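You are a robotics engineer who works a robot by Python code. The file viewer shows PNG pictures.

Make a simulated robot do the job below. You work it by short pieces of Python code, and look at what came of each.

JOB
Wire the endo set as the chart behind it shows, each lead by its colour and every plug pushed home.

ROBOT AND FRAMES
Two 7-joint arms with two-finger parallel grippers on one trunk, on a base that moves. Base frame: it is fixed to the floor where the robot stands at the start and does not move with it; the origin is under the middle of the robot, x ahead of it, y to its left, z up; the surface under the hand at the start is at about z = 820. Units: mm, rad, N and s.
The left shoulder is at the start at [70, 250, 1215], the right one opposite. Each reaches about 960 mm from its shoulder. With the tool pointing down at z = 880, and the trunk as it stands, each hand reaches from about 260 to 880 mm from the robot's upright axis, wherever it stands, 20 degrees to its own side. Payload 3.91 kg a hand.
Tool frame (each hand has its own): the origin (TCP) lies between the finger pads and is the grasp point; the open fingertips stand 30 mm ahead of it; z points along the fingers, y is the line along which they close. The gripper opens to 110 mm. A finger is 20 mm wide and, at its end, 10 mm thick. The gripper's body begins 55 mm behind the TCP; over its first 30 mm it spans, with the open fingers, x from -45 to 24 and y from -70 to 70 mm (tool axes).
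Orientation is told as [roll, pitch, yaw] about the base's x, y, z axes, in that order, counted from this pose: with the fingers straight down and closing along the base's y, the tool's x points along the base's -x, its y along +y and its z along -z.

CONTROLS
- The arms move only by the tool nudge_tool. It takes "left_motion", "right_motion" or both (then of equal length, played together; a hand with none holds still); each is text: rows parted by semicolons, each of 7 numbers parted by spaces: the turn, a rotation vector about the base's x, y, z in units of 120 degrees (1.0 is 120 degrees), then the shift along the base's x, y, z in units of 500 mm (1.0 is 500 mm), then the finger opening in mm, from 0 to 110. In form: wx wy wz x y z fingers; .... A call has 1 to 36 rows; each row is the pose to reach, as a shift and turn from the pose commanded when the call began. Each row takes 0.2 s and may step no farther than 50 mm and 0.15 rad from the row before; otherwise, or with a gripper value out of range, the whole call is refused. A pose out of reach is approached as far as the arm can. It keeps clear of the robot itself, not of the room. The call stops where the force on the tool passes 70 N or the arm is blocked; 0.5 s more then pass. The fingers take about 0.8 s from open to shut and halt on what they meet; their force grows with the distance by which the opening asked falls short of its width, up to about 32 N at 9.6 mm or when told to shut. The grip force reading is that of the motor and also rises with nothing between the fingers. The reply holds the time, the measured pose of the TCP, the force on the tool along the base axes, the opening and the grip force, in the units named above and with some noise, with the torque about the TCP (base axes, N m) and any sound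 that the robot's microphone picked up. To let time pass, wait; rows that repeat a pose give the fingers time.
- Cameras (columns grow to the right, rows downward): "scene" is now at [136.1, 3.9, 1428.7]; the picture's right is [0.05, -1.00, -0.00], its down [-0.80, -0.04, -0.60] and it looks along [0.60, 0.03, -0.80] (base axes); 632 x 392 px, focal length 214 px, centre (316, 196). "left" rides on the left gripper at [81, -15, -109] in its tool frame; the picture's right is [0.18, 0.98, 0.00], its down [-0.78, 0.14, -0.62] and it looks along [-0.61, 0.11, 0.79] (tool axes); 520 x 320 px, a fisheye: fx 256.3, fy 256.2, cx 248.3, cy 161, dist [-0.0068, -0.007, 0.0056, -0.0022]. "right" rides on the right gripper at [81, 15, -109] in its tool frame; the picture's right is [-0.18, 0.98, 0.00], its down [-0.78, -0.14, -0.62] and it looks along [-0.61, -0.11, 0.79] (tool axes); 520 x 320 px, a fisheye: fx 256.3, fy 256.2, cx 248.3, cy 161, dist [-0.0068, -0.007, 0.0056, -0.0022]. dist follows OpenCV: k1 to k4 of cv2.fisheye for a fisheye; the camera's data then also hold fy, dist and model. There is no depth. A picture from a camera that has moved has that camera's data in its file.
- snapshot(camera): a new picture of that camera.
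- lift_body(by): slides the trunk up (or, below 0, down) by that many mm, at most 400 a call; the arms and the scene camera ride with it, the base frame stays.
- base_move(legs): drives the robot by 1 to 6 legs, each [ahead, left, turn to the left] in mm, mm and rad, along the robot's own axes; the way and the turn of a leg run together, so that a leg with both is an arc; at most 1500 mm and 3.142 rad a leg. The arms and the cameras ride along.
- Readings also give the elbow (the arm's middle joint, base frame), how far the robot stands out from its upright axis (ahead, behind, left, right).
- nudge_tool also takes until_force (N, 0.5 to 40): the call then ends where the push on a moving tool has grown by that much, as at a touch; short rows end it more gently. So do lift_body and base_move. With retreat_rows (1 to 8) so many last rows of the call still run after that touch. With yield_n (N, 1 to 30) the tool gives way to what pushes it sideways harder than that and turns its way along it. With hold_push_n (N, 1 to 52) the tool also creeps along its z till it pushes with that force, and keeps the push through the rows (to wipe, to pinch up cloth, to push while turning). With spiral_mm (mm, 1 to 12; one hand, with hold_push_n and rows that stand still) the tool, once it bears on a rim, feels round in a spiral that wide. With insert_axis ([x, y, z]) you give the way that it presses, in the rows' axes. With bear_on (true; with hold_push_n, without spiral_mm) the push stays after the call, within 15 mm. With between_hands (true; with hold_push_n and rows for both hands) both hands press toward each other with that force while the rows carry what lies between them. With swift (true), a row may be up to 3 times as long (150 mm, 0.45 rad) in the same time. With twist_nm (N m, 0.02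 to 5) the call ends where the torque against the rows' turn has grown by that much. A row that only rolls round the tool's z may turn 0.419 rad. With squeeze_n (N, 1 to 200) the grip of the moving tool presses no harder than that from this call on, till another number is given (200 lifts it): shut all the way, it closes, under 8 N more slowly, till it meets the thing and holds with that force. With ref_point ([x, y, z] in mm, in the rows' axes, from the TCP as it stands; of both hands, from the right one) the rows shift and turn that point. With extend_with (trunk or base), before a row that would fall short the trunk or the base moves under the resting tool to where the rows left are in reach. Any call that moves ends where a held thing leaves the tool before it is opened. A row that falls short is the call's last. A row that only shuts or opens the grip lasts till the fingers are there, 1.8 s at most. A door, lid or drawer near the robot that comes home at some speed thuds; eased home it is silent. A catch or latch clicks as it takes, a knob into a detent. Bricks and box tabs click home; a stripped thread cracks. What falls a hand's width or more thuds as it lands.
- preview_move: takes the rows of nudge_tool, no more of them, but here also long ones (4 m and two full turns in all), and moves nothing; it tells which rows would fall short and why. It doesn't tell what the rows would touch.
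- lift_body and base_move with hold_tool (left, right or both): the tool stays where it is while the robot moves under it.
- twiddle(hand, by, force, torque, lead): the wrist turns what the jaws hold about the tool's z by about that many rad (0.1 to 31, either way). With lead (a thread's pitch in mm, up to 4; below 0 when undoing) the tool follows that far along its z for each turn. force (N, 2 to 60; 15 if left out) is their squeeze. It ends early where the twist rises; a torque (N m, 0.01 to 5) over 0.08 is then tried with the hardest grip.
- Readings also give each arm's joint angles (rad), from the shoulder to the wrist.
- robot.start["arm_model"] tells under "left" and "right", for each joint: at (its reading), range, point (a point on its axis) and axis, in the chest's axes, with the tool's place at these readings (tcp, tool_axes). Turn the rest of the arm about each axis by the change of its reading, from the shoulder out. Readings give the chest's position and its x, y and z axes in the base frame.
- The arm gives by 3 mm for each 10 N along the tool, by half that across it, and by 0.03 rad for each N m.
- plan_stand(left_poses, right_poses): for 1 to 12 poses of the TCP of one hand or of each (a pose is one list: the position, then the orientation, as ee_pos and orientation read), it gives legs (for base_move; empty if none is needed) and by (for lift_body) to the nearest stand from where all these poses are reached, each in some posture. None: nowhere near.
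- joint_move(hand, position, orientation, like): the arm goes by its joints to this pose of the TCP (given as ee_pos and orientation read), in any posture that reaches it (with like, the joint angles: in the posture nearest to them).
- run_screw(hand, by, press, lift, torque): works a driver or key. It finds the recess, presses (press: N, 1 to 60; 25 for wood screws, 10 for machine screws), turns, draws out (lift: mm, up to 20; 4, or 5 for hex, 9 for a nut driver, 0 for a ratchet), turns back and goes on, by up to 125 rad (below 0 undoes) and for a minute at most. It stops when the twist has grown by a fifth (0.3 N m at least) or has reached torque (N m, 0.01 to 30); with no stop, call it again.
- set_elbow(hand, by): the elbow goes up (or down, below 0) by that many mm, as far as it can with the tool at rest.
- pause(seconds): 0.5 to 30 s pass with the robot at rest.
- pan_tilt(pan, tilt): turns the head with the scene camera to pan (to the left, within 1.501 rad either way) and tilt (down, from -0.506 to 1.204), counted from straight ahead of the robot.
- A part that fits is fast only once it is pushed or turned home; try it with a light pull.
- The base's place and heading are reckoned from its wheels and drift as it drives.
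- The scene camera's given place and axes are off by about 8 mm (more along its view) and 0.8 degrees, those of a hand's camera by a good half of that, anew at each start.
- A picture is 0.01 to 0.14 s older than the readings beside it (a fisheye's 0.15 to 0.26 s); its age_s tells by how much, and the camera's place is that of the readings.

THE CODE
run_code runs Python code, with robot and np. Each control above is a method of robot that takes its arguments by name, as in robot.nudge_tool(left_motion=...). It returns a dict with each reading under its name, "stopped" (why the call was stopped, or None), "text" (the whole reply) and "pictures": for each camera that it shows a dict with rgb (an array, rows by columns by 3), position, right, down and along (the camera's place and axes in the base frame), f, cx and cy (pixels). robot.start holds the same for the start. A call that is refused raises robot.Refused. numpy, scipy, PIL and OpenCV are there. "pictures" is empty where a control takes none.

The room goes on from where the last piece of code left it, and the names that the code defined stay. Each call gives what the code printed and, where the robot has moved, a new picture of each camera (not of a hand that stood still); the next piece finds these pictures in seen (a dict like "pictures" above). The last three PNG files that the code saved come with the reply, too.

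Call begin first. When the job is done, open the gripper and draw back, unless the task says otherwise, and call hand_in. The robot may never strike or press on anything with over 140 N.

Request:
begin()

```text
The code runs in /workdir/runs/start0.
time_s: 0.0
left_ee_pos: [659.1, 251.9, 1231.1]
left_orientation: [-0.001, 0.002, 0.001]
left_contact_force: [0.2, -0.2, -0.4]
left_torque: [-0.02, 0.0, -0.02]
left_gripper_width: 110.0
left_gripper_force: 0.1
left_joint angles: [1.77, 0.649, -1.33, 1.381, -1.478, 1.95, -2.374]
left_elbow: [391.4, 473.8, 1287.6]
right_ee_pos: [464.3, -190.2, 1228.8]
right_orientation: [-0.001, 0.003, 0.0]
right_contact_force: [-0.2, 0.2, 0.0]
right_torque: [0.0, 0.02, 0.0]
right_gripper_width: 110.2
right_gripper_force: 0.1
right_joint angles: [1.682, 0.757, -1.107, 2.025, -1.239, 2.011, -1.782]
right_elbow: [371.7, -511.2, 1257.0]
trunk travel left (down, up): [-650.0, 290.0]
robot x, y, heading: [1.0, -2.6, 0.002]
stands out: [716.0, 290.0, 557.0, 593.0]
chest position: [5.4, -0.6, 1214.3]
chest axes: [[1.0, 0.0, -0.0042], [0.0, 1.0, 0.0], [0.0042, 0.0, 1.0]]
head pan, tilt: [0.049, 0.927]
at 0 s; pictures: scene, right, left
```

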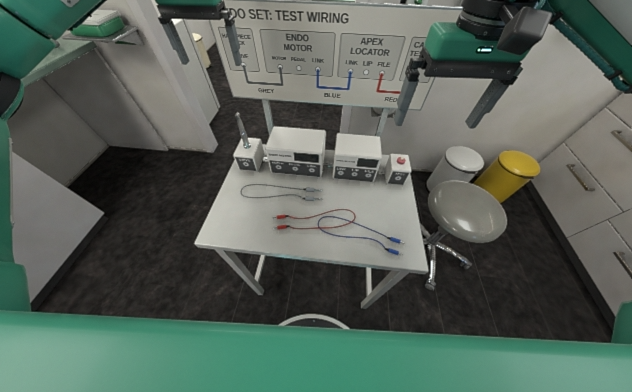

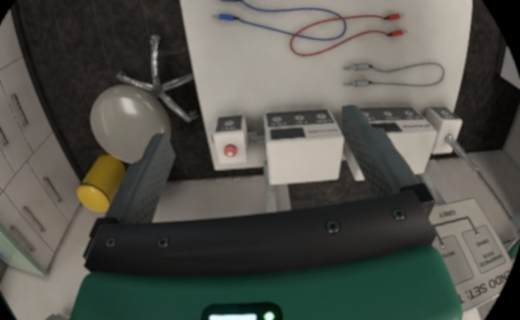

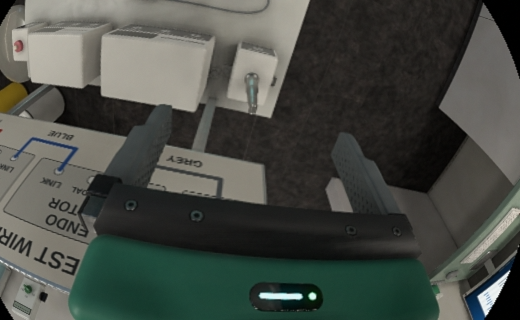

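```python
from PIL import Image
import cv2
print(robot.start.keys())
P=robot.start['pictures']
for k,v in P.items():
    print(k,{a:(b if a!='rgb' else b.shape) for a,b in v.items()})
def crop(pic,box,s,name):
    im=Image.fromarray(pic['rgb']).crop(box)
    im=im.resize((int(im.width*s),int(im.height*s)),Image.LANCZOS); im.save(name)
crop(P['scene'],(180,0,460,290),4,'a.png')
print(robot.start['arm_model'])
```

```text
dict_keys(['stopped', 'text', 'time_s', 'left_ee_pos', 'left_orientation', 'left_contact_force', 'left_torque', 'left_gripper_width', 'left_gripper_force', 'left_joint angles', 'left_elbow', 'right_ee_pos', 'right_orientation', 'right_contact_force', 'right_torque', 'right_gripper_width', 'right_gripper_force', 'right_joint angles', 'right_elbow', 'trunk travel left (down, up)', 'robot x, y, heading', 'stands out', 'chest position', 'chest axes', 'head pan, tilt', 'pictures', 'arm_model'])
scene {'position': array([ 136.1,    3.9, 1428.7]), 'right': array([ 4.810e-02, -9.988e-01, -2.000e-04]), 'down': array([-0.8015, -0.0385, -0.5968]), 'along': array([ 0.5961,  0.0288, -0.8024]), 'f': 214.3, 'cx': 316.0, 'cy': 196.0, 'age_s': 0.041, 'rgb': (392, 632, 3)}
right {'position': array([ 383.5, -176.7, 1337.8]), 'right': array([ 1.780e-01,  9.841e-01, -2.000e-04]), 'down': array([ 0.7761, -0.1403,  0.6148]), 'along': array([ 0.6049, -0.1096, -0.7887]), 'f': 256.3, 'cx': 248.3, 'cy': 161.0, 'fy': 256.2, 'dist': array([-0.0068, -0.007 ,  0.0056, -0.0022]), 'model': 'fisheye', 'age_s': 0.177, 'rgb': (320, 520, 3)}
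left {'position': array([ 577.4,  236.8, 1341.4]), 'right': array([-1.791e-01,  9.838e-01, -7.000e-04]), 'down': array([0.7754, 0.1417, 0.6154]), 'along': array([ 0.6056,  0.1097, -0.7882]), 'f': 256.3, 'cx': 248.3, 'cy': 161.0, 'fy': 256.2, 'dist': array([-0.0068, -0.007 ,  0.0056, -0.0022]), 'model': 'fisheye', 'age_s': 0.181, 'rgb': (320, 520, 3)}
{'left': {'at': [1.76976, 0.64839, -1.33064, 1.37986, -1.47794, 1.95041, -2.37312], 'range': [[-1.15192, 2.96706], [-0.40143, 2.56563], [-2.56563, 2.56563], [0.03491, 2.51327], [-2.86234, 2.86234], [-2.00713, 2.00713], [-3.00197, 3.00197]], 'point': [[64.9, 174.4, 0.6], [64.9, 250.0, 0.6], [158.6, 322.4, 19.9], [387.7, 476.1, 72.0], [479.8, 414.4, 118.2], [647.2, 252.0, 212.7], [647.6, 252.0, 157.7]], 'axis': [[0.0, -1.0, 0.0], [-0.2017, 0.0, 0.9794], [-0.7807, -0.6039, -0.1608], [0.3366, -0.1896, -0.9224], [-0.6652, 0.6454, -0.3754], [0.6949, 0.7191, 0.0052], [-0.0074, -0.0001, 1.0]], 'slides': [False, False, False, False, False, False, False], 'tcp': [648.6, 252.0, 22.7], 'tool_axes': [[-1.0, -0.0003, -0.0074], [-0.0003, 1.0, 0.0001], [0.0074, 0.0001, -1.0]]}, 'right': {'at': [1.68302, 0.75835, -1.10724, 2.02458, -1.23849, 2.00992, -1.78163], 'range': [[-1.15192, 2.96706], [-0.40143, 2.56563], [-2.56563, 2.56563], [0.03491, 2.51327], [-2.86234, 2.86234], [-2.00713, 2.00713], [-3.00197, 3.00197]], 'point': [[64.9, -174.4, 0.6], [64.9, -250.0, 0.6], [151.5, -332.6, 10.7], [364.6, -512.1, 44.6], [404.5, -414.0, 101.1], [451.4, -191.3, 208.4], [451.8, -191.3, 153.4]], 'axis': [[0.0, -1.0, 0.0], [0.1161, 0.0, -0.9932], [0.7211, -0.6877, 0.0842], [-0.4093, -0.3247, 0.8527], [0.1864, 0.8851, 0.4265], [-0.9778, 0.2093, -0.0071], [0.0073, -0.0001, -1.0]], 'slides': [False, False, False, False, False, False, False], 'tcp': [452.8, -191.3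, 18.5], 'tool_axes': [[-1.0, 0.0001, -0.0073], [0.0001, 1.0, -0.0001], [0.0073, -0.0001, -1.0]]}}
at 0 s; pictures: a.png
```

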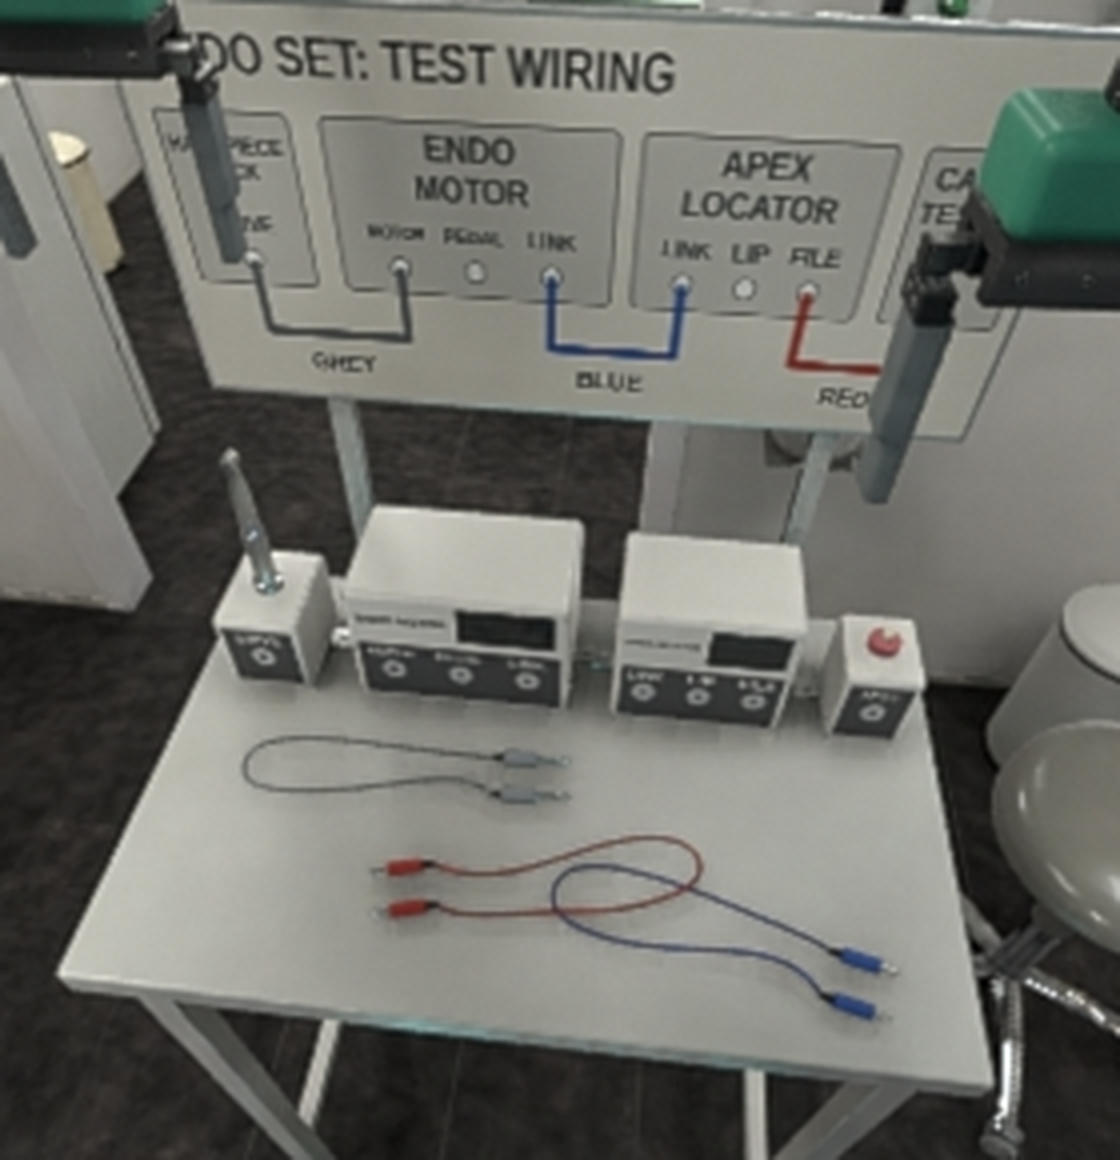

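```python
from scipy.spatial.transform import Rotation as Rot
np.set_printoptions(precision=2,suppress=True,linewidth=160)
def ray(pic,u,v):
    if pic.get('model')=='fisheye':
        x=(u-pic['cx'])/pic['f']; y=(v-pic['cy'])/pic['fy']
        td=np.hypot(x,y); k=pic['dist']; t=td
        for _ in range(20):
            t=td/(1+k[0]*t**2+k[1]*t**4+k[2]*t**6+k[3]*t**8)
        s=np.sin(t)/max(td,1e-9)
        d=np.array([x*s,y*s,np.cos(t)])
    else:
        d=np.array([(u-pic['cx'])/pic['f'],(v-pic['cy'])/pic['f'],1.]); d/=np.linalg.norm(d)
    w=d[0]*pic['right']+d[1]*pic['down']+d[2]*pic['along']
    return np.array(pic['position'],float),w/np.linalg.norm(w)
def onz(pic,u,v,z):
    o,d=ray(pic,u,v); return o+d*(z-o[2])/d[2]
def proj(pic,p):
    q=np.array(p,float)-pic['position']; x,y,z=q@pic['right'],q@pic['down'],q@pic['along']
    if pic.get('model')=='fisheye':
        r=np.hypot(x,y); t=np.arctan2(r,z); k=pic['dist']
        td=t*(1+k[0]*t**2+k[1]*t**4+k[2]*t**6+k[3]*t**8)
        return np.array([pic['cx']+pic['f']*td*x/max(r,1e-9),pic['cy']+pic['fy']*td*y/max(r,1e-9)])
    return np.array([pic['cx']+pic['f']*x/z,pic['cy']+pic['f']*y/z])
def tri(obs):
    A=np.zeros((3,3));b=np.zeros(3);rs=[]
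    for pic,u,v in obs:
        o,d=ray(pic,u,v);M=np.eye(3)-np.outer(d,d);A+=M;b+=M@o;rs.append((o,M))
    p=np.linalg.solve(A,b)
    return p,np.array([np.linalg.norm(M@(p-o)) for o,M in rs])
S=P['scene']
def s4(x,y): return (180+x/4-.5,y/4-.5)
for n,(x,y) in dict(tl=(60,972),tr=(990,1085),g1=(520,757),g2=(520,796),r1=(405,868),r2=(405,908),b1=(860,962),b2=(855,1007),dockL=(238,680),dockR=(312,685),mL=(362,700),mR=(568,712),aL=(612,718),aR=(778,730),tL=(828,735),tR=(897,740)).items():
    print(n,onz(S,*s4(x,y),820))
crop(P['right'],(180,0,480,200),4,'a.png')
crop(P['left'],(0,0,320,320),3,'b.png')
```

```text
tl [394.08 387.19 820.  ]
tr [ 341.74 -298.42  820.  ]
g1 [619.94  50.9  820.  ]
g2 [576.29  48.01 820.  ]
r1 [498.38 138.05 820.  ]
r2 [461.35 132.6  820.  ]
b1 [ 431.67 -223.11  820.  ]
b2 [ 395.02 -213.25  820.  ]
dockL [702.52 331.79 820.  ]
dockR [699.38 258.34 820.  ]
mL [682.25 206.44 820.  ]
mR [676.42   9.16 820.  ]
aL [670.89 -32.42 820.  ]
aR [ 663.49 -186.66  820.  ]
tL [ 659.6  -232.21  820.  ]
tR [ 656.59 -294.83  820.  ]
at 0 s; pictures: a.png, b.png
```

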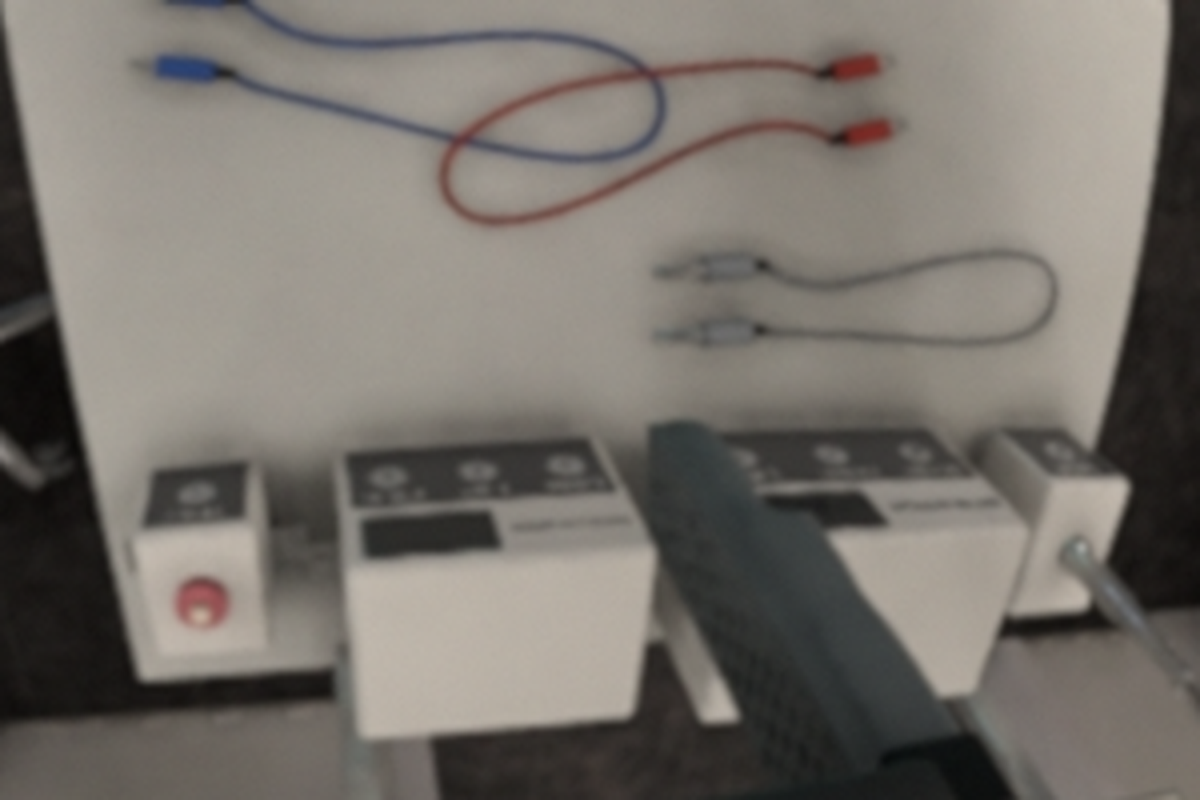

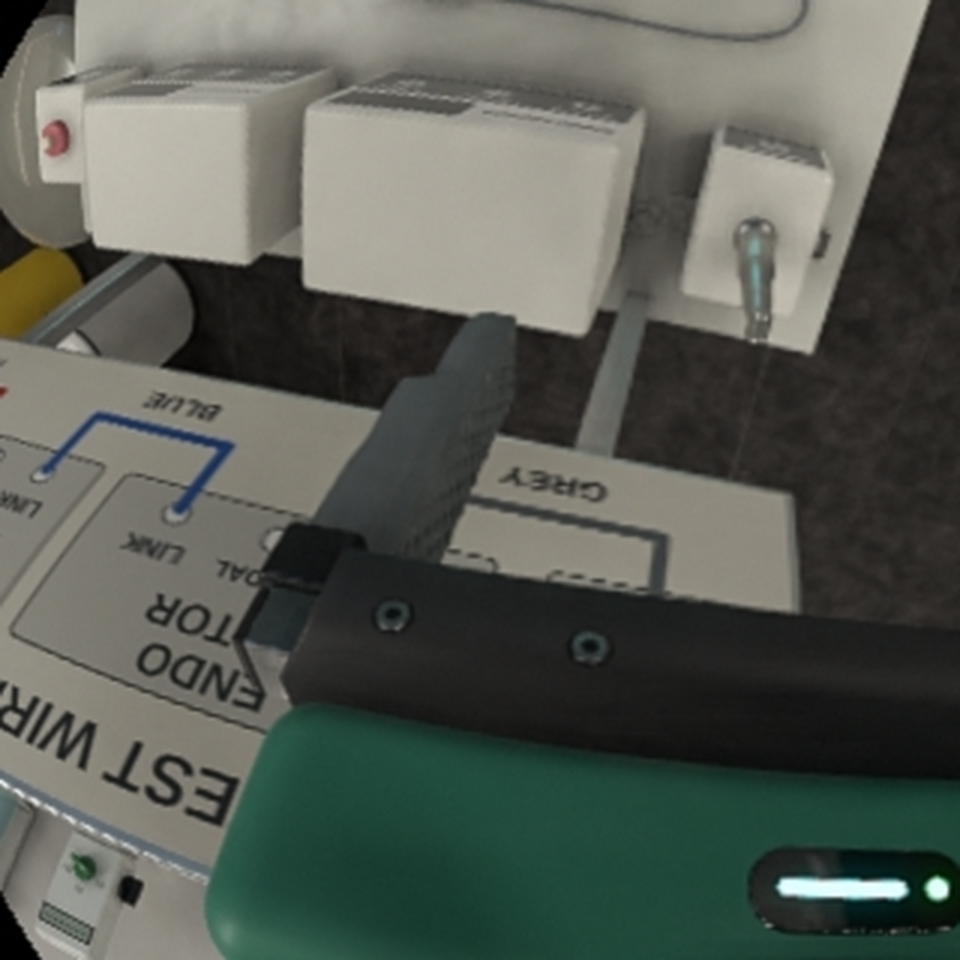

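```python
R0=np.diag([-1.,1,-1])
def Rof(rpy): return Rot.from_euler('xyz',rpy).as_matrix()@R0
def rpyof(R): return Rot.from_matrix(R@R0).as_euler('xyz')
st=dict(robot.start)
grip={'left':110,'right':110}
def upd(r):
    global st
    for k,v in r.items():
        if k!='pictures': st[k]=v
    return r
def pose(h): return np.array(st[h+'_ee_pos'],float),Rof(st[h+'_orientation'])
def rowtxt(rows): return '; '.join(' '.join('%.5f'%x for x in list(np.array(w)/(2*np.pi/3))+list(np.array(d)/500.))+' %.1f'%g for w,d,g in rows)
def mkrows(h,p,R,g=None,step=35,astep=0.12,n=None):
    p0,Rc=pose(h); g=grip[h] if g is None else g
    d=np.array(p,float)-p0; w=Rot.from_matrix(R@Rc.T).as_rotvec()
    if n is None: n=max(1,int(np.ceil(max(np.linalg.norm(d)/step,np.linalg.norm(w)/astep))))
    return [(w*(i+1)/n,d*(i+1)/n,g) for i in range(n)]
def brief(h,r=None):
    s=st
    print(h,'t',s['time_s'],'pos',np.array(s[h+'_ee_pos']),'rpy',np.array(s[h+'_orientation']).round(3).tolist(),'F',s[h+'_contact_force'],'w',s[h+'_gripper_width'],'gf',s[h+'_gripper_force'],'stopped:',s.get('stopped'))
def prev(h,p,R):
    r=robot.preview_move(**{h+'_motion':rowtxt(mkrows(h,p,R))}); return r['text']
def go(h,p,R=None,g=None,step=35,astep=0.12,quiet=False,**kw):
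    if R is None: R=pose(h)[1]
    if len(np.shape(R))==1: R=Rof(R)
    rows=mkrows(h,p,R,g,step,astep)
    assert len(rows)<=36,len(rows)
    if g is not None: grip[h]=g
    r=upd(robot.nudge_tool(**{h+'_motion':rowtxt(rows)},**kw))
    if not quiet: brief(h)
    return r
def rel(h,d=(0,0,0),w=(0,0,0),g=None,step=35,astep=0.12,n=None,hold=0,quiet=False,**kw):
    d=np.array(d,float);w=np.array(w,float)
    if g is not None: grip[h]=g
    if n is None: n=max(1,int(np.ceil(max(np.linalg.norm(d)/step,np.linalg.norm(w)/astep))))
    rows=[(w*(i+1)/n,d*(i+1)/n,grip[h]) for i in range(n)]
    rows+= [rows[-1]]*hold
    r=upd(robot.nudge_tool(**{h+'_motion':rowtxt(rows)},**kw))
    if not quiet: brief(h)
    return r
def snap(c):
    r=upd(robot.snapshot(camera=c)); return r['pictures'][c]
print(prev('left',[470,200,1100],Rof([0,-0.5,0])))
print(prev('right',[400,-400,1200],Rof([0,0,0])))
```

```text
every row is in reach
every row is in reach
at 0 s; pictures: scene
```

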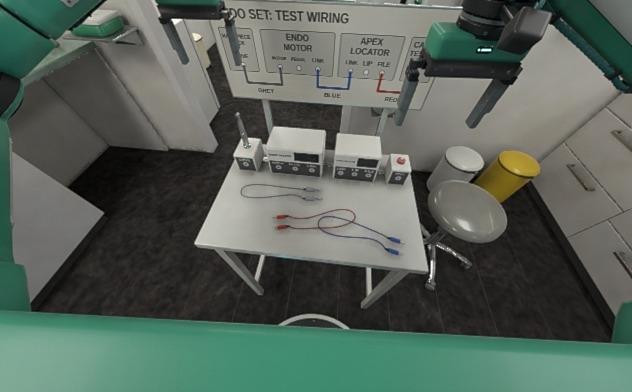

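```python
go('right',[400,-400,1200],[0,0,0])
go('left',[470,200,1050],[0,-0.4,0])
S=snap('scene'); L1=snap('left')
crop(S,(190,0,470,200),4,'a.png')
def up(pic,name,s=2.5,box=None,rot=True):
    im=Image.fromarray(pic['rgb'])
    if box: im=im.crop(box)
    im=im.resize((int(im.width*s),int(im.height*s)),Image.LANCZOS)
    if rot: im=im.rotate(180)
    im.save(name)
up(L1,'b.png')
```

```text
right t 2.5 pos [ 395.8 -403.8 1202. ] rpy [-0.001, 0.003, 0.0] F [-0.2, 1.3, -0.5] w 110.2 gf 0.1 stopped: None
left t 5.3 pos [ 467.9  204.8 1049.7] rpy [0.001, -0.401, -0.001] F [-0.3, -0.4, 0.2] w 110.0 gf 0.0 stopped: None
at 5 s; pictures: scene, right, left, a.png, b.png
```

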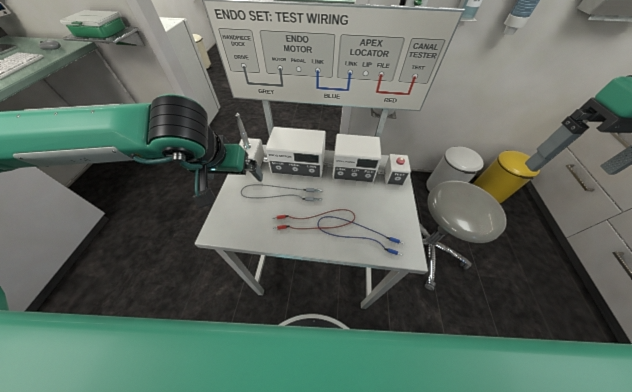

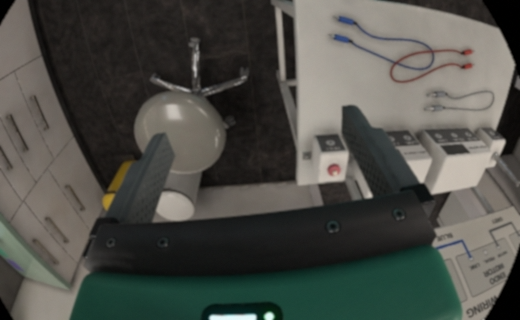

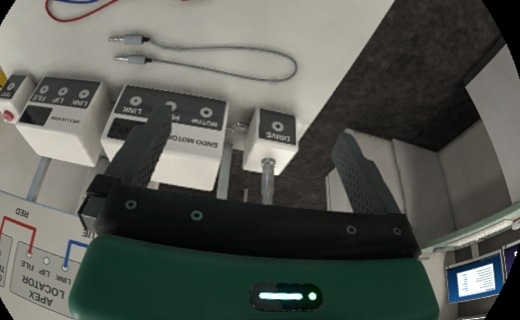

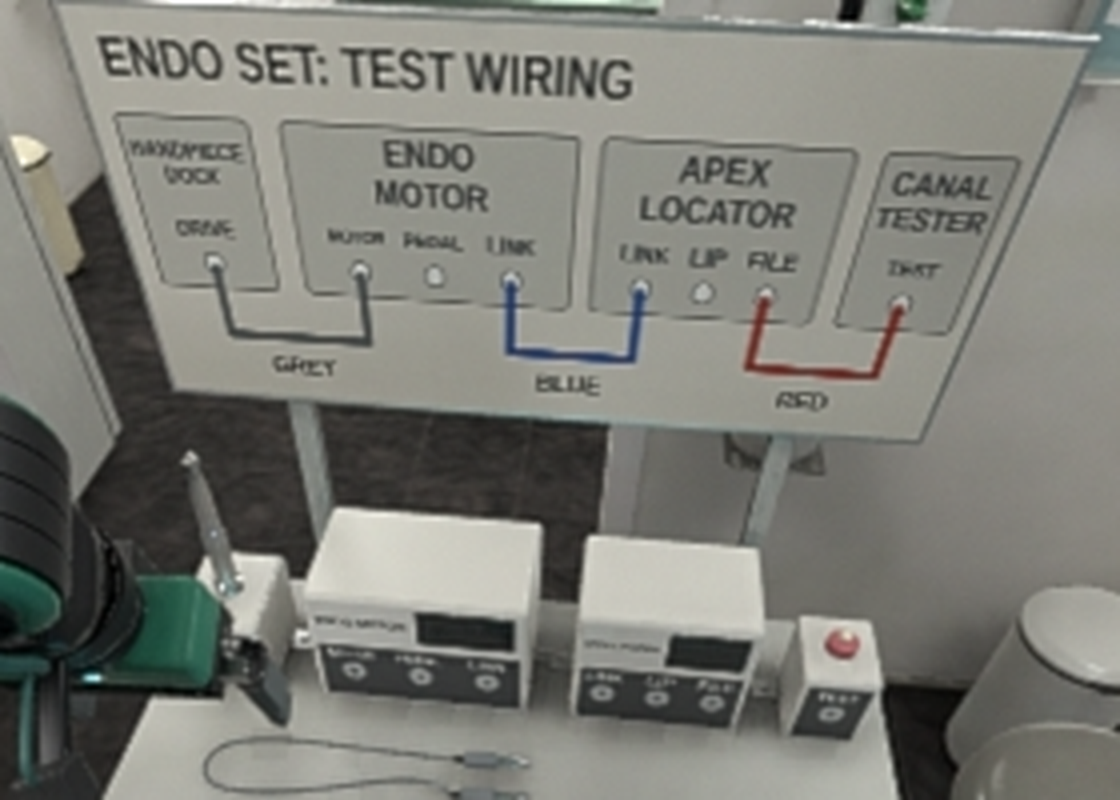

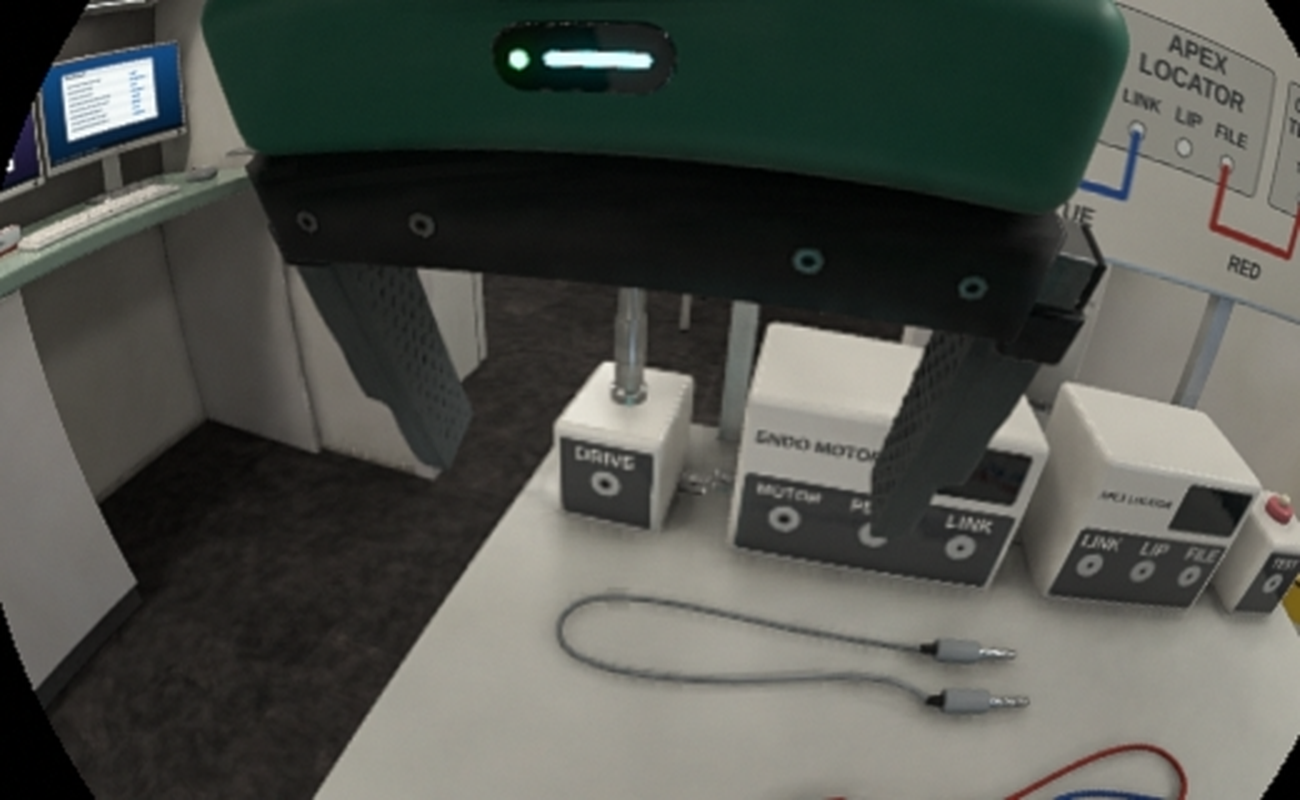

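```python
views=[]
def view(h='left'):
    robot.pause(seconds=0.5)
    pic=dict(snap(h)); p,R=pose(h); pic['tp']=p; pic['tR']=R; pic['h']=h; views.append(pic); return pic
pic=view()
def sheet(pics,name,s=1.5,cols=2):
    W,H=int(520*s),int(320*s); rows=(len(pics)+cols-1)//cols
    im=Image.new('RGB',(W*cols,H*rows))
    for i,p in enumerate(pics):
        im.paste(Image.fromarray(p['rgb']).resize((W,H),Image.LANCZOS).rotate(180),((i%cols)*W,(i//cols)*H))
    im.save(name)
for p,o in [([570,240,940],[0,-0.4,0]),([570,100,940],[0,-0.4,0]),([560,-50,940],[0,-0.4,0]),([560,-200,940],[0,-0.4,0])]:
    t=prev('left',p,Rof(o)); print(t)
    if 'every row' in t:
        go('left',p,o); view(); print(st['left_elbow'],st['left_joint angles'],st['chest position'])
sheet(views[1:],'a.png')
```

```text
every row is in reach
left t 7.4 pos [571.1 238.7 941.2] rpy [0.002, -0.4, -0.002] F [0.3, -0.2, 0.1] w 110.0 gf 0.1 stopped: None
[318.4, 561.8, 1173.1] [1.398, 0.939, -1.644, 2.046, -2.14, 1.269, -1.936] [3.7, 0.3, 1217.5]
every row is in reach
left t 9.3 pos [572.7  98.1 938. ] rpy [0.002, -0.403, -0.002] F [-1.0, 0.6, 0.0] w 110.0 gf 0.0 stopped: None
[406.3, 455.9, 1156.8] [1.408, 0.592, -1.649, 1.965, -2.164, 1.405, -1.7] [3.0, 0.2, 1214.0]
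every row is in reach
left t 11.3 pos [560.4 -49.9 941.4] rpy [-0.002, -0.395, 0.004] F [-0.3, -0.4, 0.6] w 110.0 gf 0.0 stopped: None
[457.5, 319.7, 1147.2] [1.403, 0.227, -1.635, 1.773, -2.152, 1.504, -1.553] [5.0, -1.7, 1213.8]
every row is in reach
left t 13.2 pos [ 559.6 -202.3  939.1] rpy [0.0, -0.395, 0.004] F [-0.7, -0.1, -0.1] w 110.0 gf 0.1 stopped: None
[455.4, 169.8, 1146.1] [1.403, -0.152, -1.637, 1.395, -2.128, 1.501, -1.553] [4.5, -3.6, 1214.5]
at 14 s; pictures: scene, left, a.png
```

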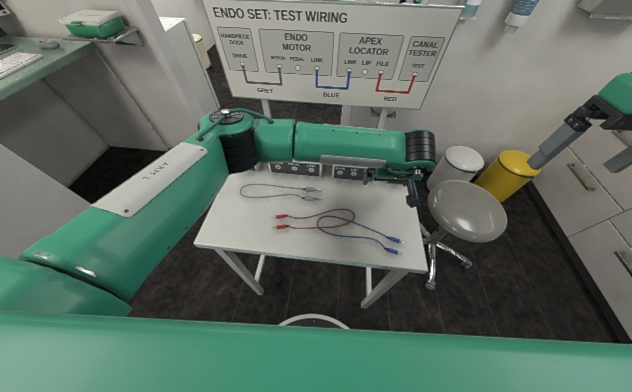

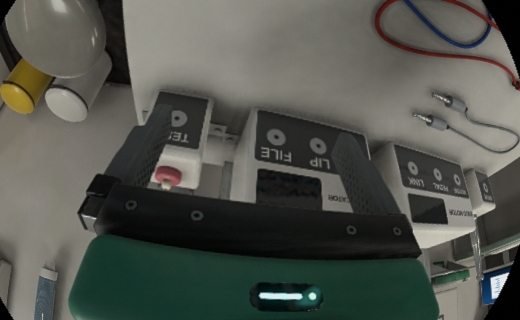

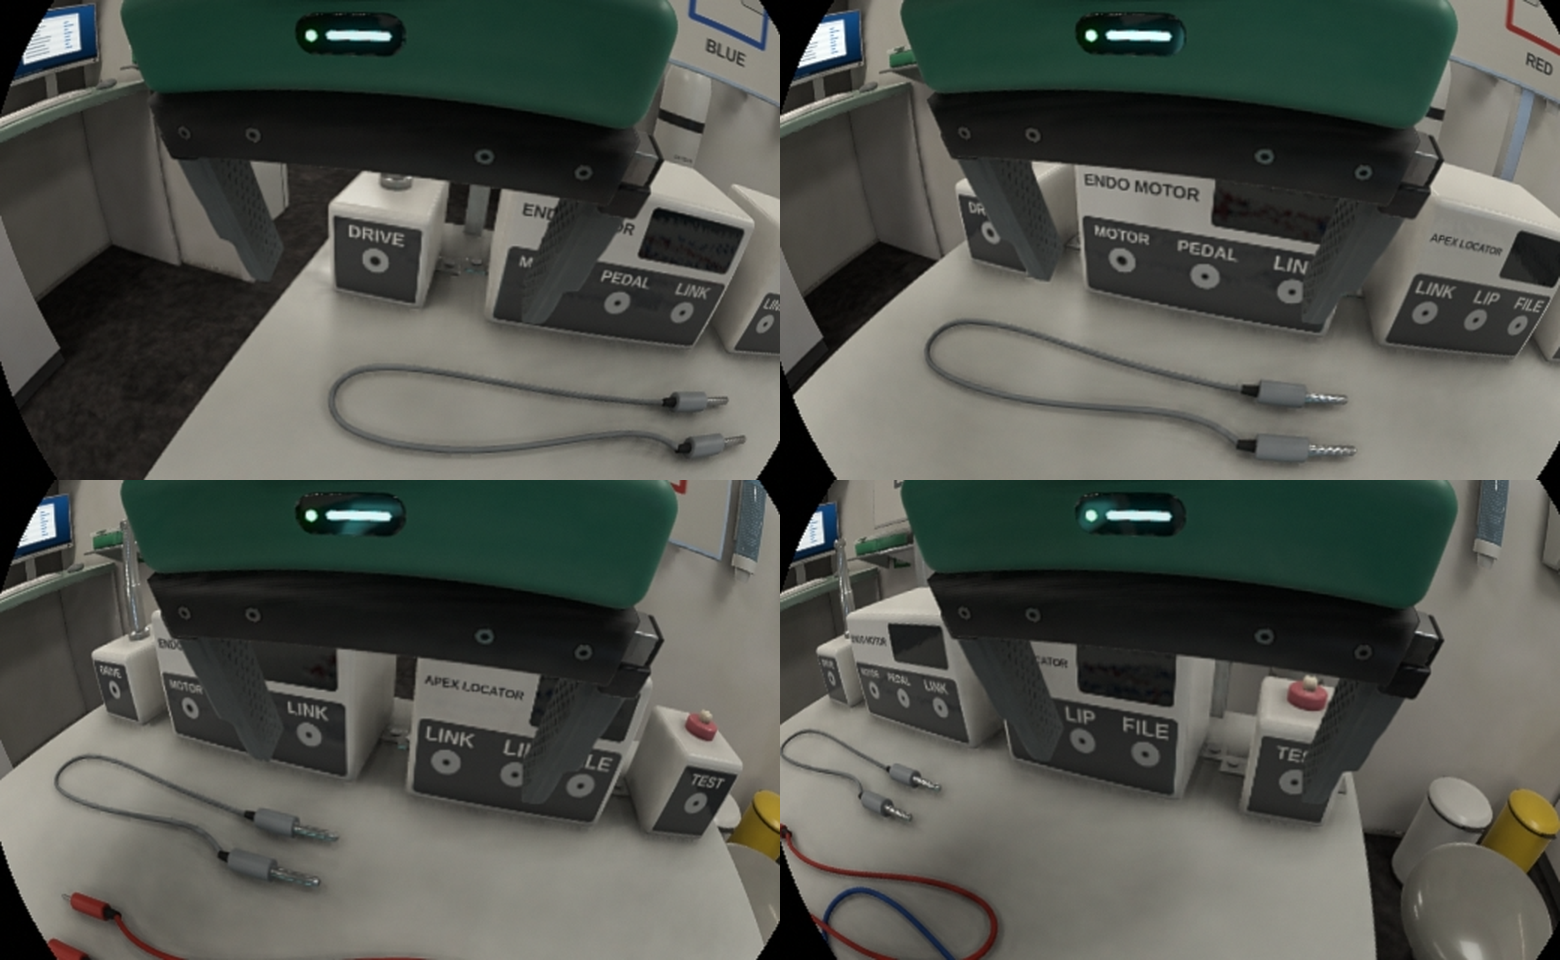

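```python
n0=len(views)
for p,o in [([590,-200,900],[0,-0.45,0.0]),([560,-140,930],[0,-0.2,0.5]),([470,-150,940],[0,0.1,-0.6]),([500,-40,940],[0,0.3,0]),([500,130,940],[0,0.25,0]),([580,130,910],[0,-0.45,-0.5]),([590,200,910],[0,-0.45,0.5]),([620,260,900],[0,-0.45,0.0])]:
    t=prev('left',p,Rof(o)); print(t)
    if 'every row' in t:
        go('left',p,o); view(); print(st['left_elbow'],st['left_joint angles'],st['chest position'])
sheet(views[n0:n0+4],'a.png');sheet(views[n0+4:],'b.png')
```

```text
every row is in reach
left t 14.5 pos [ 586.3 -198.5  900.4] rpy [0.0, -0.456, -0.007] F [-0.9, -1.2, 0.2] w 110.0 gf 0.1 stopped: None
[453.2, 169.3, 1127.4] [1.354, -0.157, -1.689, 1.311, -2.22, 1.41, -1.583] [4.6, -4.1, 1211.9]
every row is in reach
left t 16.4 pos [ 560.3 -139.9  929.5] rpy [0.0, -0.204, 0.503] F [1.2, 0.5, 0.4] w 110.0 gf 0.1 stopped: None
[459.0, 211.2, 1119.9] [1.332, -0.052, -1.531, 1.398, -2.007, 1.653, -1.203] [4.7, -3.7, 1211.9]
every row is in reach
left t 19.2 pos [ 469.2 -150.8  939.2] rpy [-0.005, 0.1, -0.599] F [0.1, 0.6, 0.0] w 110.0 gf 0.1 stopped: None
[458.0, 210.0, 1117.7] [1.328, -0.047, -1.522, 1.518, -1.735, 1.67, -2.182] [4.5, -3.9, 1212.4]
every row is in reach
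left t 21.4 pos [500.  -38.  942.1] rpy [0.0, 0.301, -0.001] F [-0.4, -0.1, -0.5] w 110.0 gf 0.0 stopped: None
[446.8, 317.7, 1103.7] [1.274, 0.218, -1.428, 1.587, -1.566, 1.714, -1.773] [5.2, -2.0, 1213.6]
every row is in reach
left t 23.3 pos [498.9 128.3 938.1] rpy [0.006, 0.254, 0.0] F [-0.7, -0.6, 0.4] w 110.0 gf 0.0 stopped: None
[393.6, 466.7, 1111.0] [1.257, 0.618, -1.408, 1.845, -1.588, 1.71, -1.92] [3.3, -0.3, 1214.6]
every row is in reach
left t 25.7 pos [581.4 130.  911.4] rpy [-0.001, -0.45, -0.505] F [-0.2, -0.5, 0.5] w 110.0 gf 0.0 stopped: None
[357.0, 505.7, 1103.5] [1.19, 0.752, -1.457, 1.965, -2.19, 1.201, -2.382] [3.2, -0.0, 1214.6]
every row is in reach
left t 28.4 pos [589.9 199.9 909.4] rpy [-0.007, -0.455, 0.511] F [-0.3, 0.3, 0.2] w 110.0 gf 0.1 stopped: None
[357.3, 496.0, 1081.9] [1.124, 0.714, -1.374, 1.932, -2.374, 1.635, -1.47] [3.4, -0.3, 1214.6]
every row is in reach
left t 30.4 pos [622.1 260.3 900.3] rpy [0.007, -0.451, -0.004] F [0.3, -0.3, 0.4] w 110.0 gf 0.1 stopped: None
[312.2, 553.4, 1108.5] [1.147, 0.906, -1.401, 1.881, -2.262, 1.248, -2.098] [3.2, -0.0, 1214.6]
at 31 s; pictures: scene, left, a.png, b.png
```

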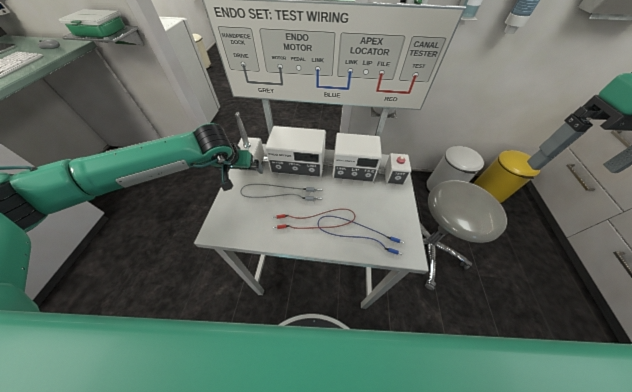

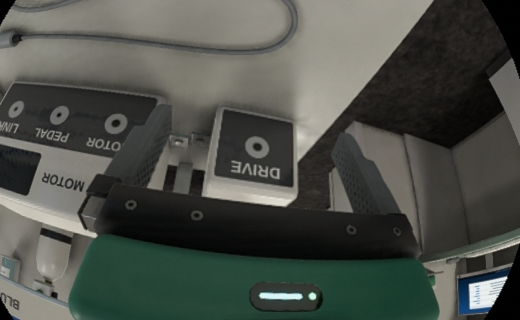

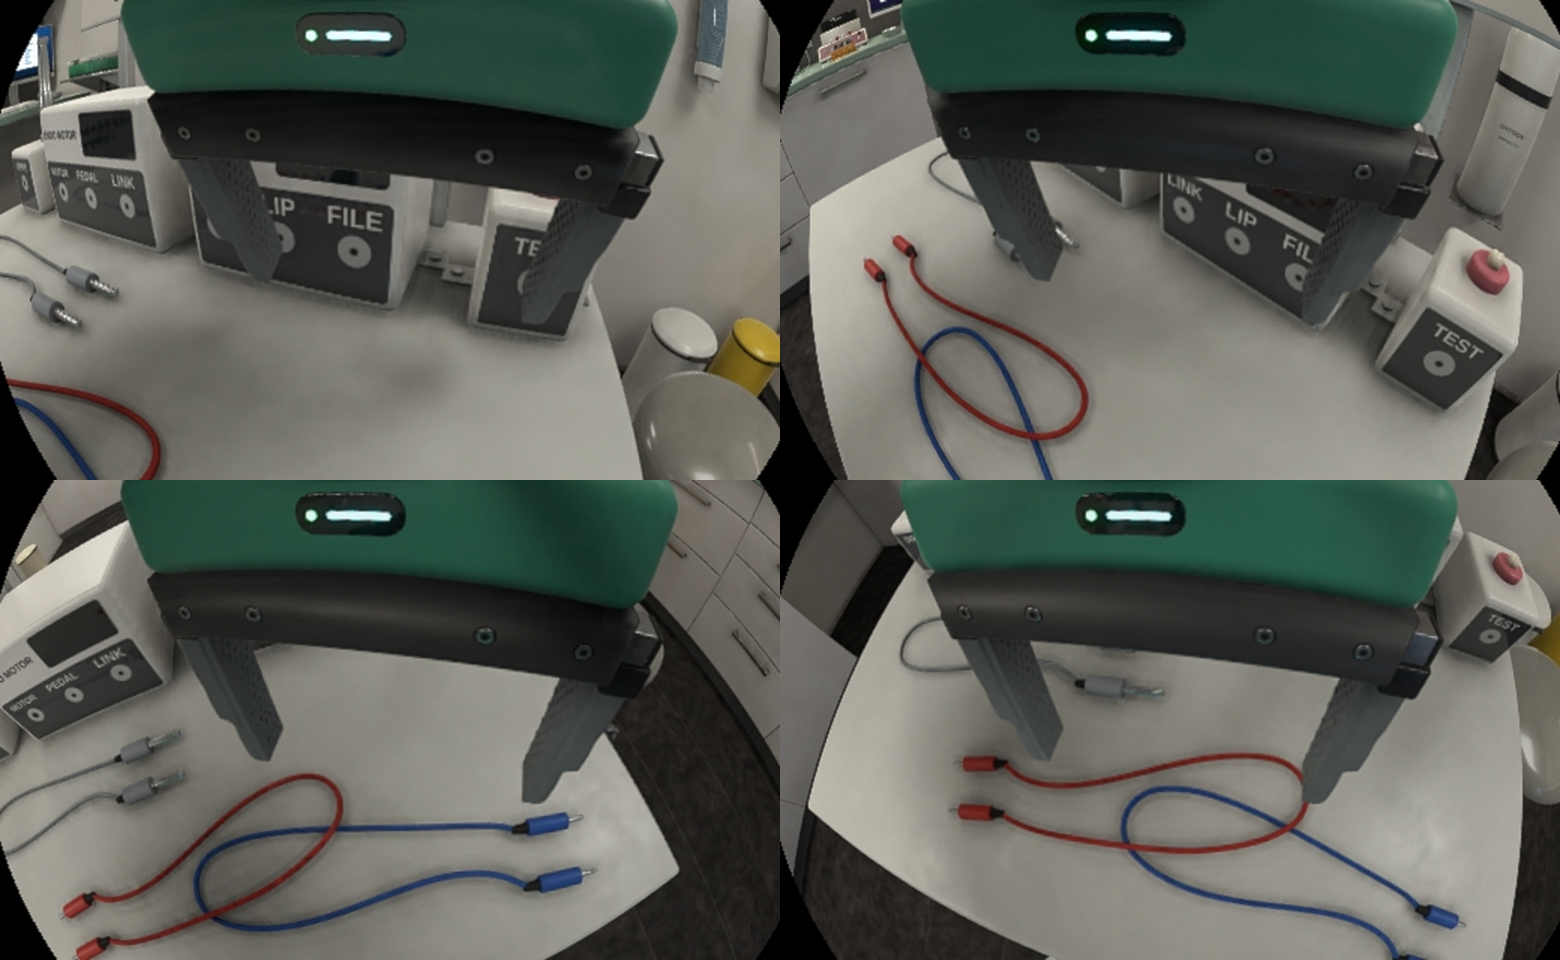

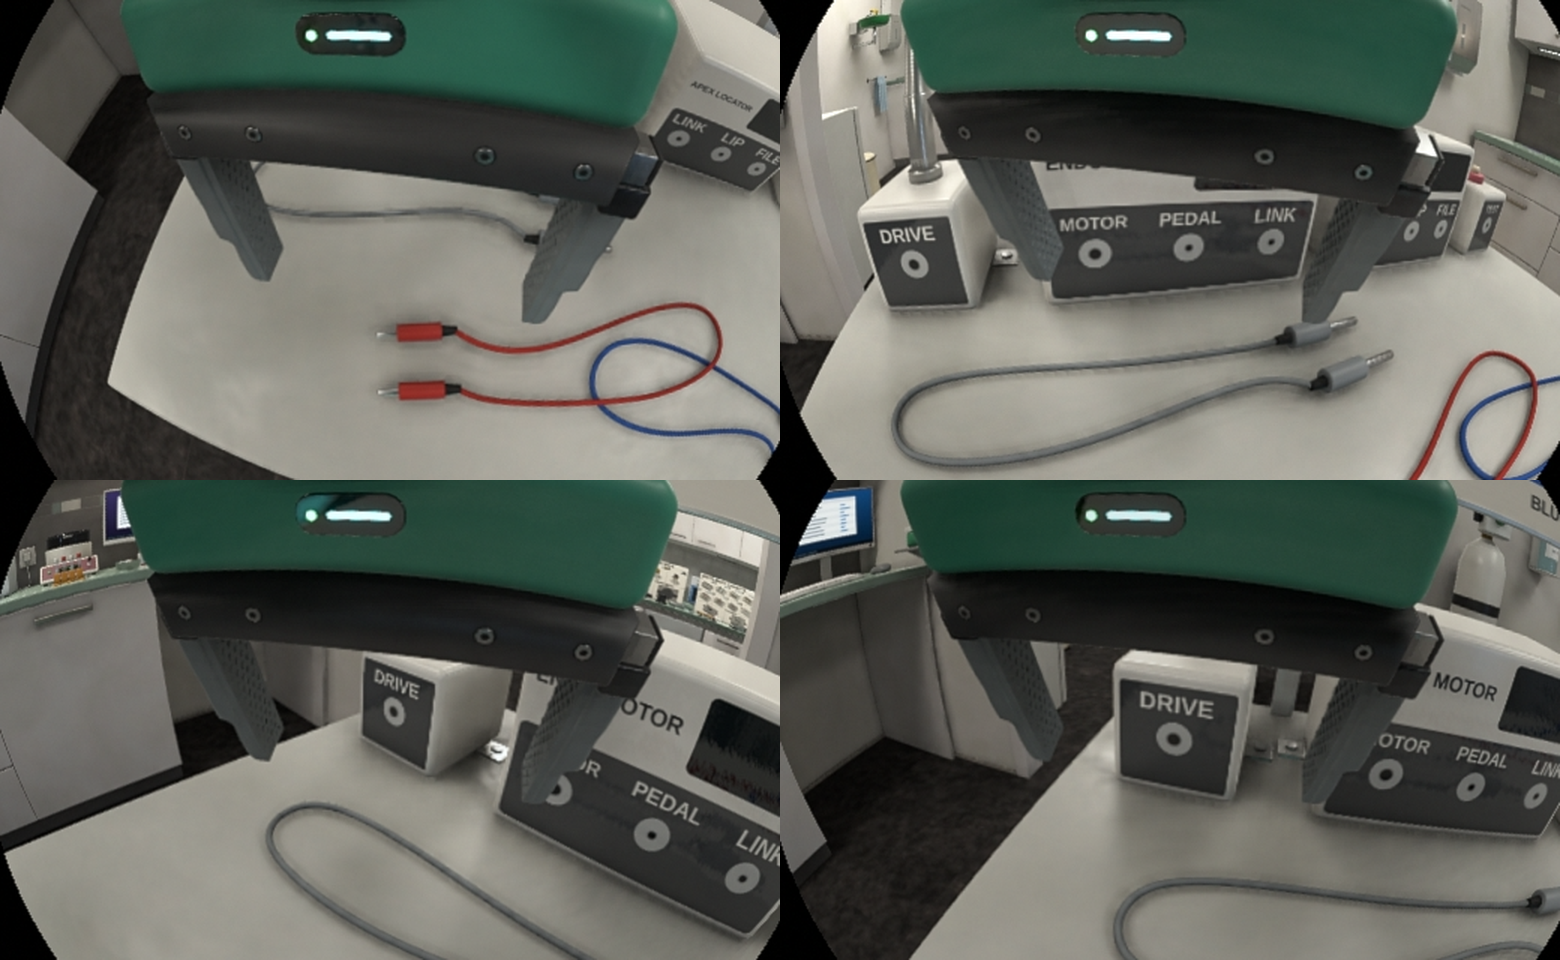

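```python
from scipy import ndimage as ndi
from scipy.optimize import least_squares
def uv(X,Y,s=1.5):
    if s==1.5: X%=780;Y%=480
    return np.array([520-X/s-.5,320-Y/s-.5])
raw={0:dict(DRIVE=(605,483),MOTOR=(784,518),LINKm=(960,547),LINKa=(1090,565),LIP=(1142,571),FILE=(1189,576),TEST=(1272,583)),
1:dict(DRIVE=(375,261),PEDAL=(617,302),LINKm=(681,312)),
2:dict(MOTOR=(1122,260),PEDAL=(1205,276),LINKa=(1425,312),LIP=(1475,319),FILE=(1518,325)),
3:dict(DRIVE=(115,690),MOTOR=(190,708),LINKm=(309,734),LINKa=(446,761),FILE=(580,785),TEST=(695,803)),
4:dict(LINKm=(940,707),LIP=(1083,741),FILE=(1145,754),MOTOR=(874,690),PEDAL=(903,698)),
5:dict(FILE=(353,251),LINKm=(127,205),PEDAL=(91,197),MOTOR=(63,192)),
6:dict(LINKa=(1184,210),LIP=(1238,241),TEST=(1439,363)),
7:dict(MOTOR=(36,714),PEDAL=(75,695),LINKm=(121,672)),
8:dict(TEST=(1490,637)),
9:dict(LINKa=(679,138),LIP=(721,154),FILE=(756,169)),
10:dict(DRIVE=(914,264),MOTOR=(1095,253),PEDAL=(1188,247),LINKm=(1271,242),LIP=(1411,231),FILE=(1440,228)),
11:dict(DRIVE=(394,712),PEDAL=(651,834),LINKm=(742,878)),
12:dict(DRIVE=(1174,739),MOTOR=(1386,774),PEDAL=(1471,787),LINKm=(1535,795))}
def ringc(pic,c,rad=18,K=6):
    g=pic['rgb'].astype(np.float32).mean(2)
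    pat=cv2.getRectSubPix(g,(2*rad+1,2*rad+1),(float(round(c[0])),float(round(c[1]))))
    big=cv2.resize(pat,None,fx=K,fy=K,interpolation=cv2.INTER_CUBIC)
    m=big.shape[0]//2; near=big[m-6*K:m+6*K,m-6*K:m+6*K]
    hi=np.percentile(near,90); lo=np.percentile(big,20); th=(hi+lo)/2
    mask=ndi.binary_fill_holes(big>th); lab,n=ndi.label(mask)
    l=lab[m,m]
    if l==0: return None
    mm=lab==l
    if mm[0].any() or mm[-1].any() or mm[:,0].any() or mm[:,-1].any(): return None
    yy,xx=np.nonzero(mm)
    return np.array([round(c[0])-rad+(xx.mean()+.5)/K-.5,round(c[1])-rad+(yy.mean()+.5)/K-.5])
obs=[]
for i,d in raw.items():
    for n,(X,Y) in d.items():
        c=uv(X,Y,2.5 if i==0 else 1.5); c2=ringc(views[i],c)
        if c2 is None or np.linalg.norm(c2-c)>1.5: print('skip',i,n,c,c2); continue
        obs.append((i,n,c2))
names=['DRIVE','MOTOR','PEDAL','LINKm','LINKa','LIP','FILE','TEST']
X0={n:tri([(views[i],*c) for i,m,c in obs if m==n]) for n in names}
for n in names: print(n,X0[n][0],X0[n][1])
def corr(pic,x):
    q=dict(pic); A=np.array([pic['right'],pic['down'],pic['along']]).T
    A2=A@Rot.from_rotvec(x[:3]).as_matrix()
    q['right'],q['down'],q['along']=A2.T; q['position']=pic['position']+A@x[3:6]; return q
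def res(x):
    r=[]
    cv=[corr(v,x) for v in views[:13]]
    for i,n,c in obs:
        k=names.index(n); r+=list((proj(cv[i],x[6+3*k:9+3*k])-c)/0.4)
    return np.array(r+list(x[:3]/0.008)+list(x[3:6]/4))
x0=np.r_[np.zeros(6),np.concatenate([X0[n][0] for n in names])]
sol=least_squares(res,x0,loss='soft_l1')
print(np.sqrt(np.mean(res(x0)**2))*.4,np.sqrt(np.mean(sol.fun**2))*.4,np.degrees(sol.x[:3]),sol.x[3:6])
cov=np.linalg.inv(sol.jac.T@sol.jac); print(np.sqrt(np.diag(cov))[:12])
CAL=sol.x[:6]; SK={n:sol.x[6+3*k:9+3*k] for k,n in enumerate(names)}
for n in names: print(n,SK[n])
for (i,n,c),r in zip(obs,sol.fun[:-6].reshape(-1,2)*.4): print(i,n,r,end=' | ')
```

```text
DRIVE [679.51 273.7  859.52] [1.21 0.45 1.43 3.   2.54 1.54]
MOTOR [671.77 154.43 858.93] [1.51 0.35 0.69 0.88 2.49 1.48 2.15 2.2 ]
PEDAL [667.85  95.06 858.81] [0.72 0.35 0.88 2.23 1.54 1.93 1.01 2.14]
LINKm [664.17  35.25 858.79] [1.35 0.55 0.67 0.83 2.28 1.67 1.56 1.1  2.02]
LINKa [655.73 -65.33 858.31] [2.75 1.   1.57 2.11 2.41]
LIP [ 653.05 -113.23  858.6 ] [2.18 0.59 1.66 2.77 3.09 2.22]
FILE [ 650.82 -161.78  858.26] [1.89 0.52 0.87 1.07 1.17 3.73 2.11]
TEST [ 642.89 -263.    857.57] [3.03 1.65 2.39 1.69]
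1.0682474042128591 0.48319697262414957 [ 0.26 -0.31  0.21] [-3.34  1.32 -5.32]
[0.   0.   0.   0.57 0.63 0.48 1.03 0.75 1.   0.58 0.5  0.78]
DRIVE [678.15 269.52 861.3 ]
MOTOR [669.48 149.67 861.08]
PEDAL [664.81  89.7  861.49]
LINKm [660.26  29.64 861.68]
LINKa [653.29 -71.77 861.02]
LIP [ 649.51 -119.72  861.36]
FILE [ 645.68 -167.29  861.43]
TEST [ 638.42 -268.71  861.83]
0 DRIVE [0.6 0. ] | 0 MOTOR [ 0.49 -0.04] | 0 LINKm [-0.04  0.06] | 0 LINKa [ 0.16 -0.07] | 0 LIP [0.   0.01] | 0 FILE [-0.04 -0.06] | 0 TEST [-0.29  0.33] | 1 DRIVE [ 0.71 -0.01] | 1 PEDAL [0.54 0.08] | 1 LINKm [0.33 0.1 ] | 2 MOTOR [-0.18  0.23] | 2 PEDAL [-0.45  0.44] | 2 LINKa [-0.43  0.25] | 2 LIP [-0.51  0.38] | 2 FILE [-0.42  0.26] | 3 DRIVE [0.07 0.41] | 3 MOTOR [0.   0.09] | 3 LINKm [-0.    0.14] | 3 LINKa [ 0.06 -0.32] | 3 FILE [ 0.4  -0.38] | 3 TEST [ 0.29 -0.05] | 4 LINKm [ 0.09 -1.04] | 4 LIP [ 0.01 -1.54] | 4 FILE [ 0.34 -1.72] | 4 MOTOR [ 0.12 -1.04] | 4 PEDAL [ 0.17 -1.03] | 5 FILE [-0.5   0.62] | 5 LINKm [-0.61  0.89] | 5 PEDAL [-0.55  0.83] | 5 MOTOR [-0.56  0.7 ] | 6 LINKa [ 0.07 -0.13] | 6 LIP [ 0.16 -0.06] | 6 TEST [-0.18  0.13] | 7 MOTOR [-0.02 -0.11] | 7 PEDAL [-0.   -0.18] | 7 LINKm [-0.02 -0.17] | 8 TEST [ 0.13 -0.8 ] | 9 LINKa [0.1  0.44] | 9 LIP [0.02 0.38] | 9 FILE [-0.01  0.22] | 10 DRIVE [0.3  0.58] | 10 MOTOR [0.31 0.22] | 10 PEDAL [0.03 0.35] | 10 LINKm [-0.24  0.34] | 10 LIP [ 0.19 -0.03] | 10 FILE [ 0.06 -0.09] | 11 DRIVE [-0.38 -0.2 ] | 11 PEDAL [ 0.45 -0.04] | 11 LINKm [0.53 0.1 ] | 12 DRIVE [-0.65 -1.29] | 12 MOTOR [-0.25 -1.41] | 12 PEDAL [-0.58 -0.99] | 12 LINKm [-0.6  -0.91] |
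at 31 s; pictures: none, as the robot has not moved
```

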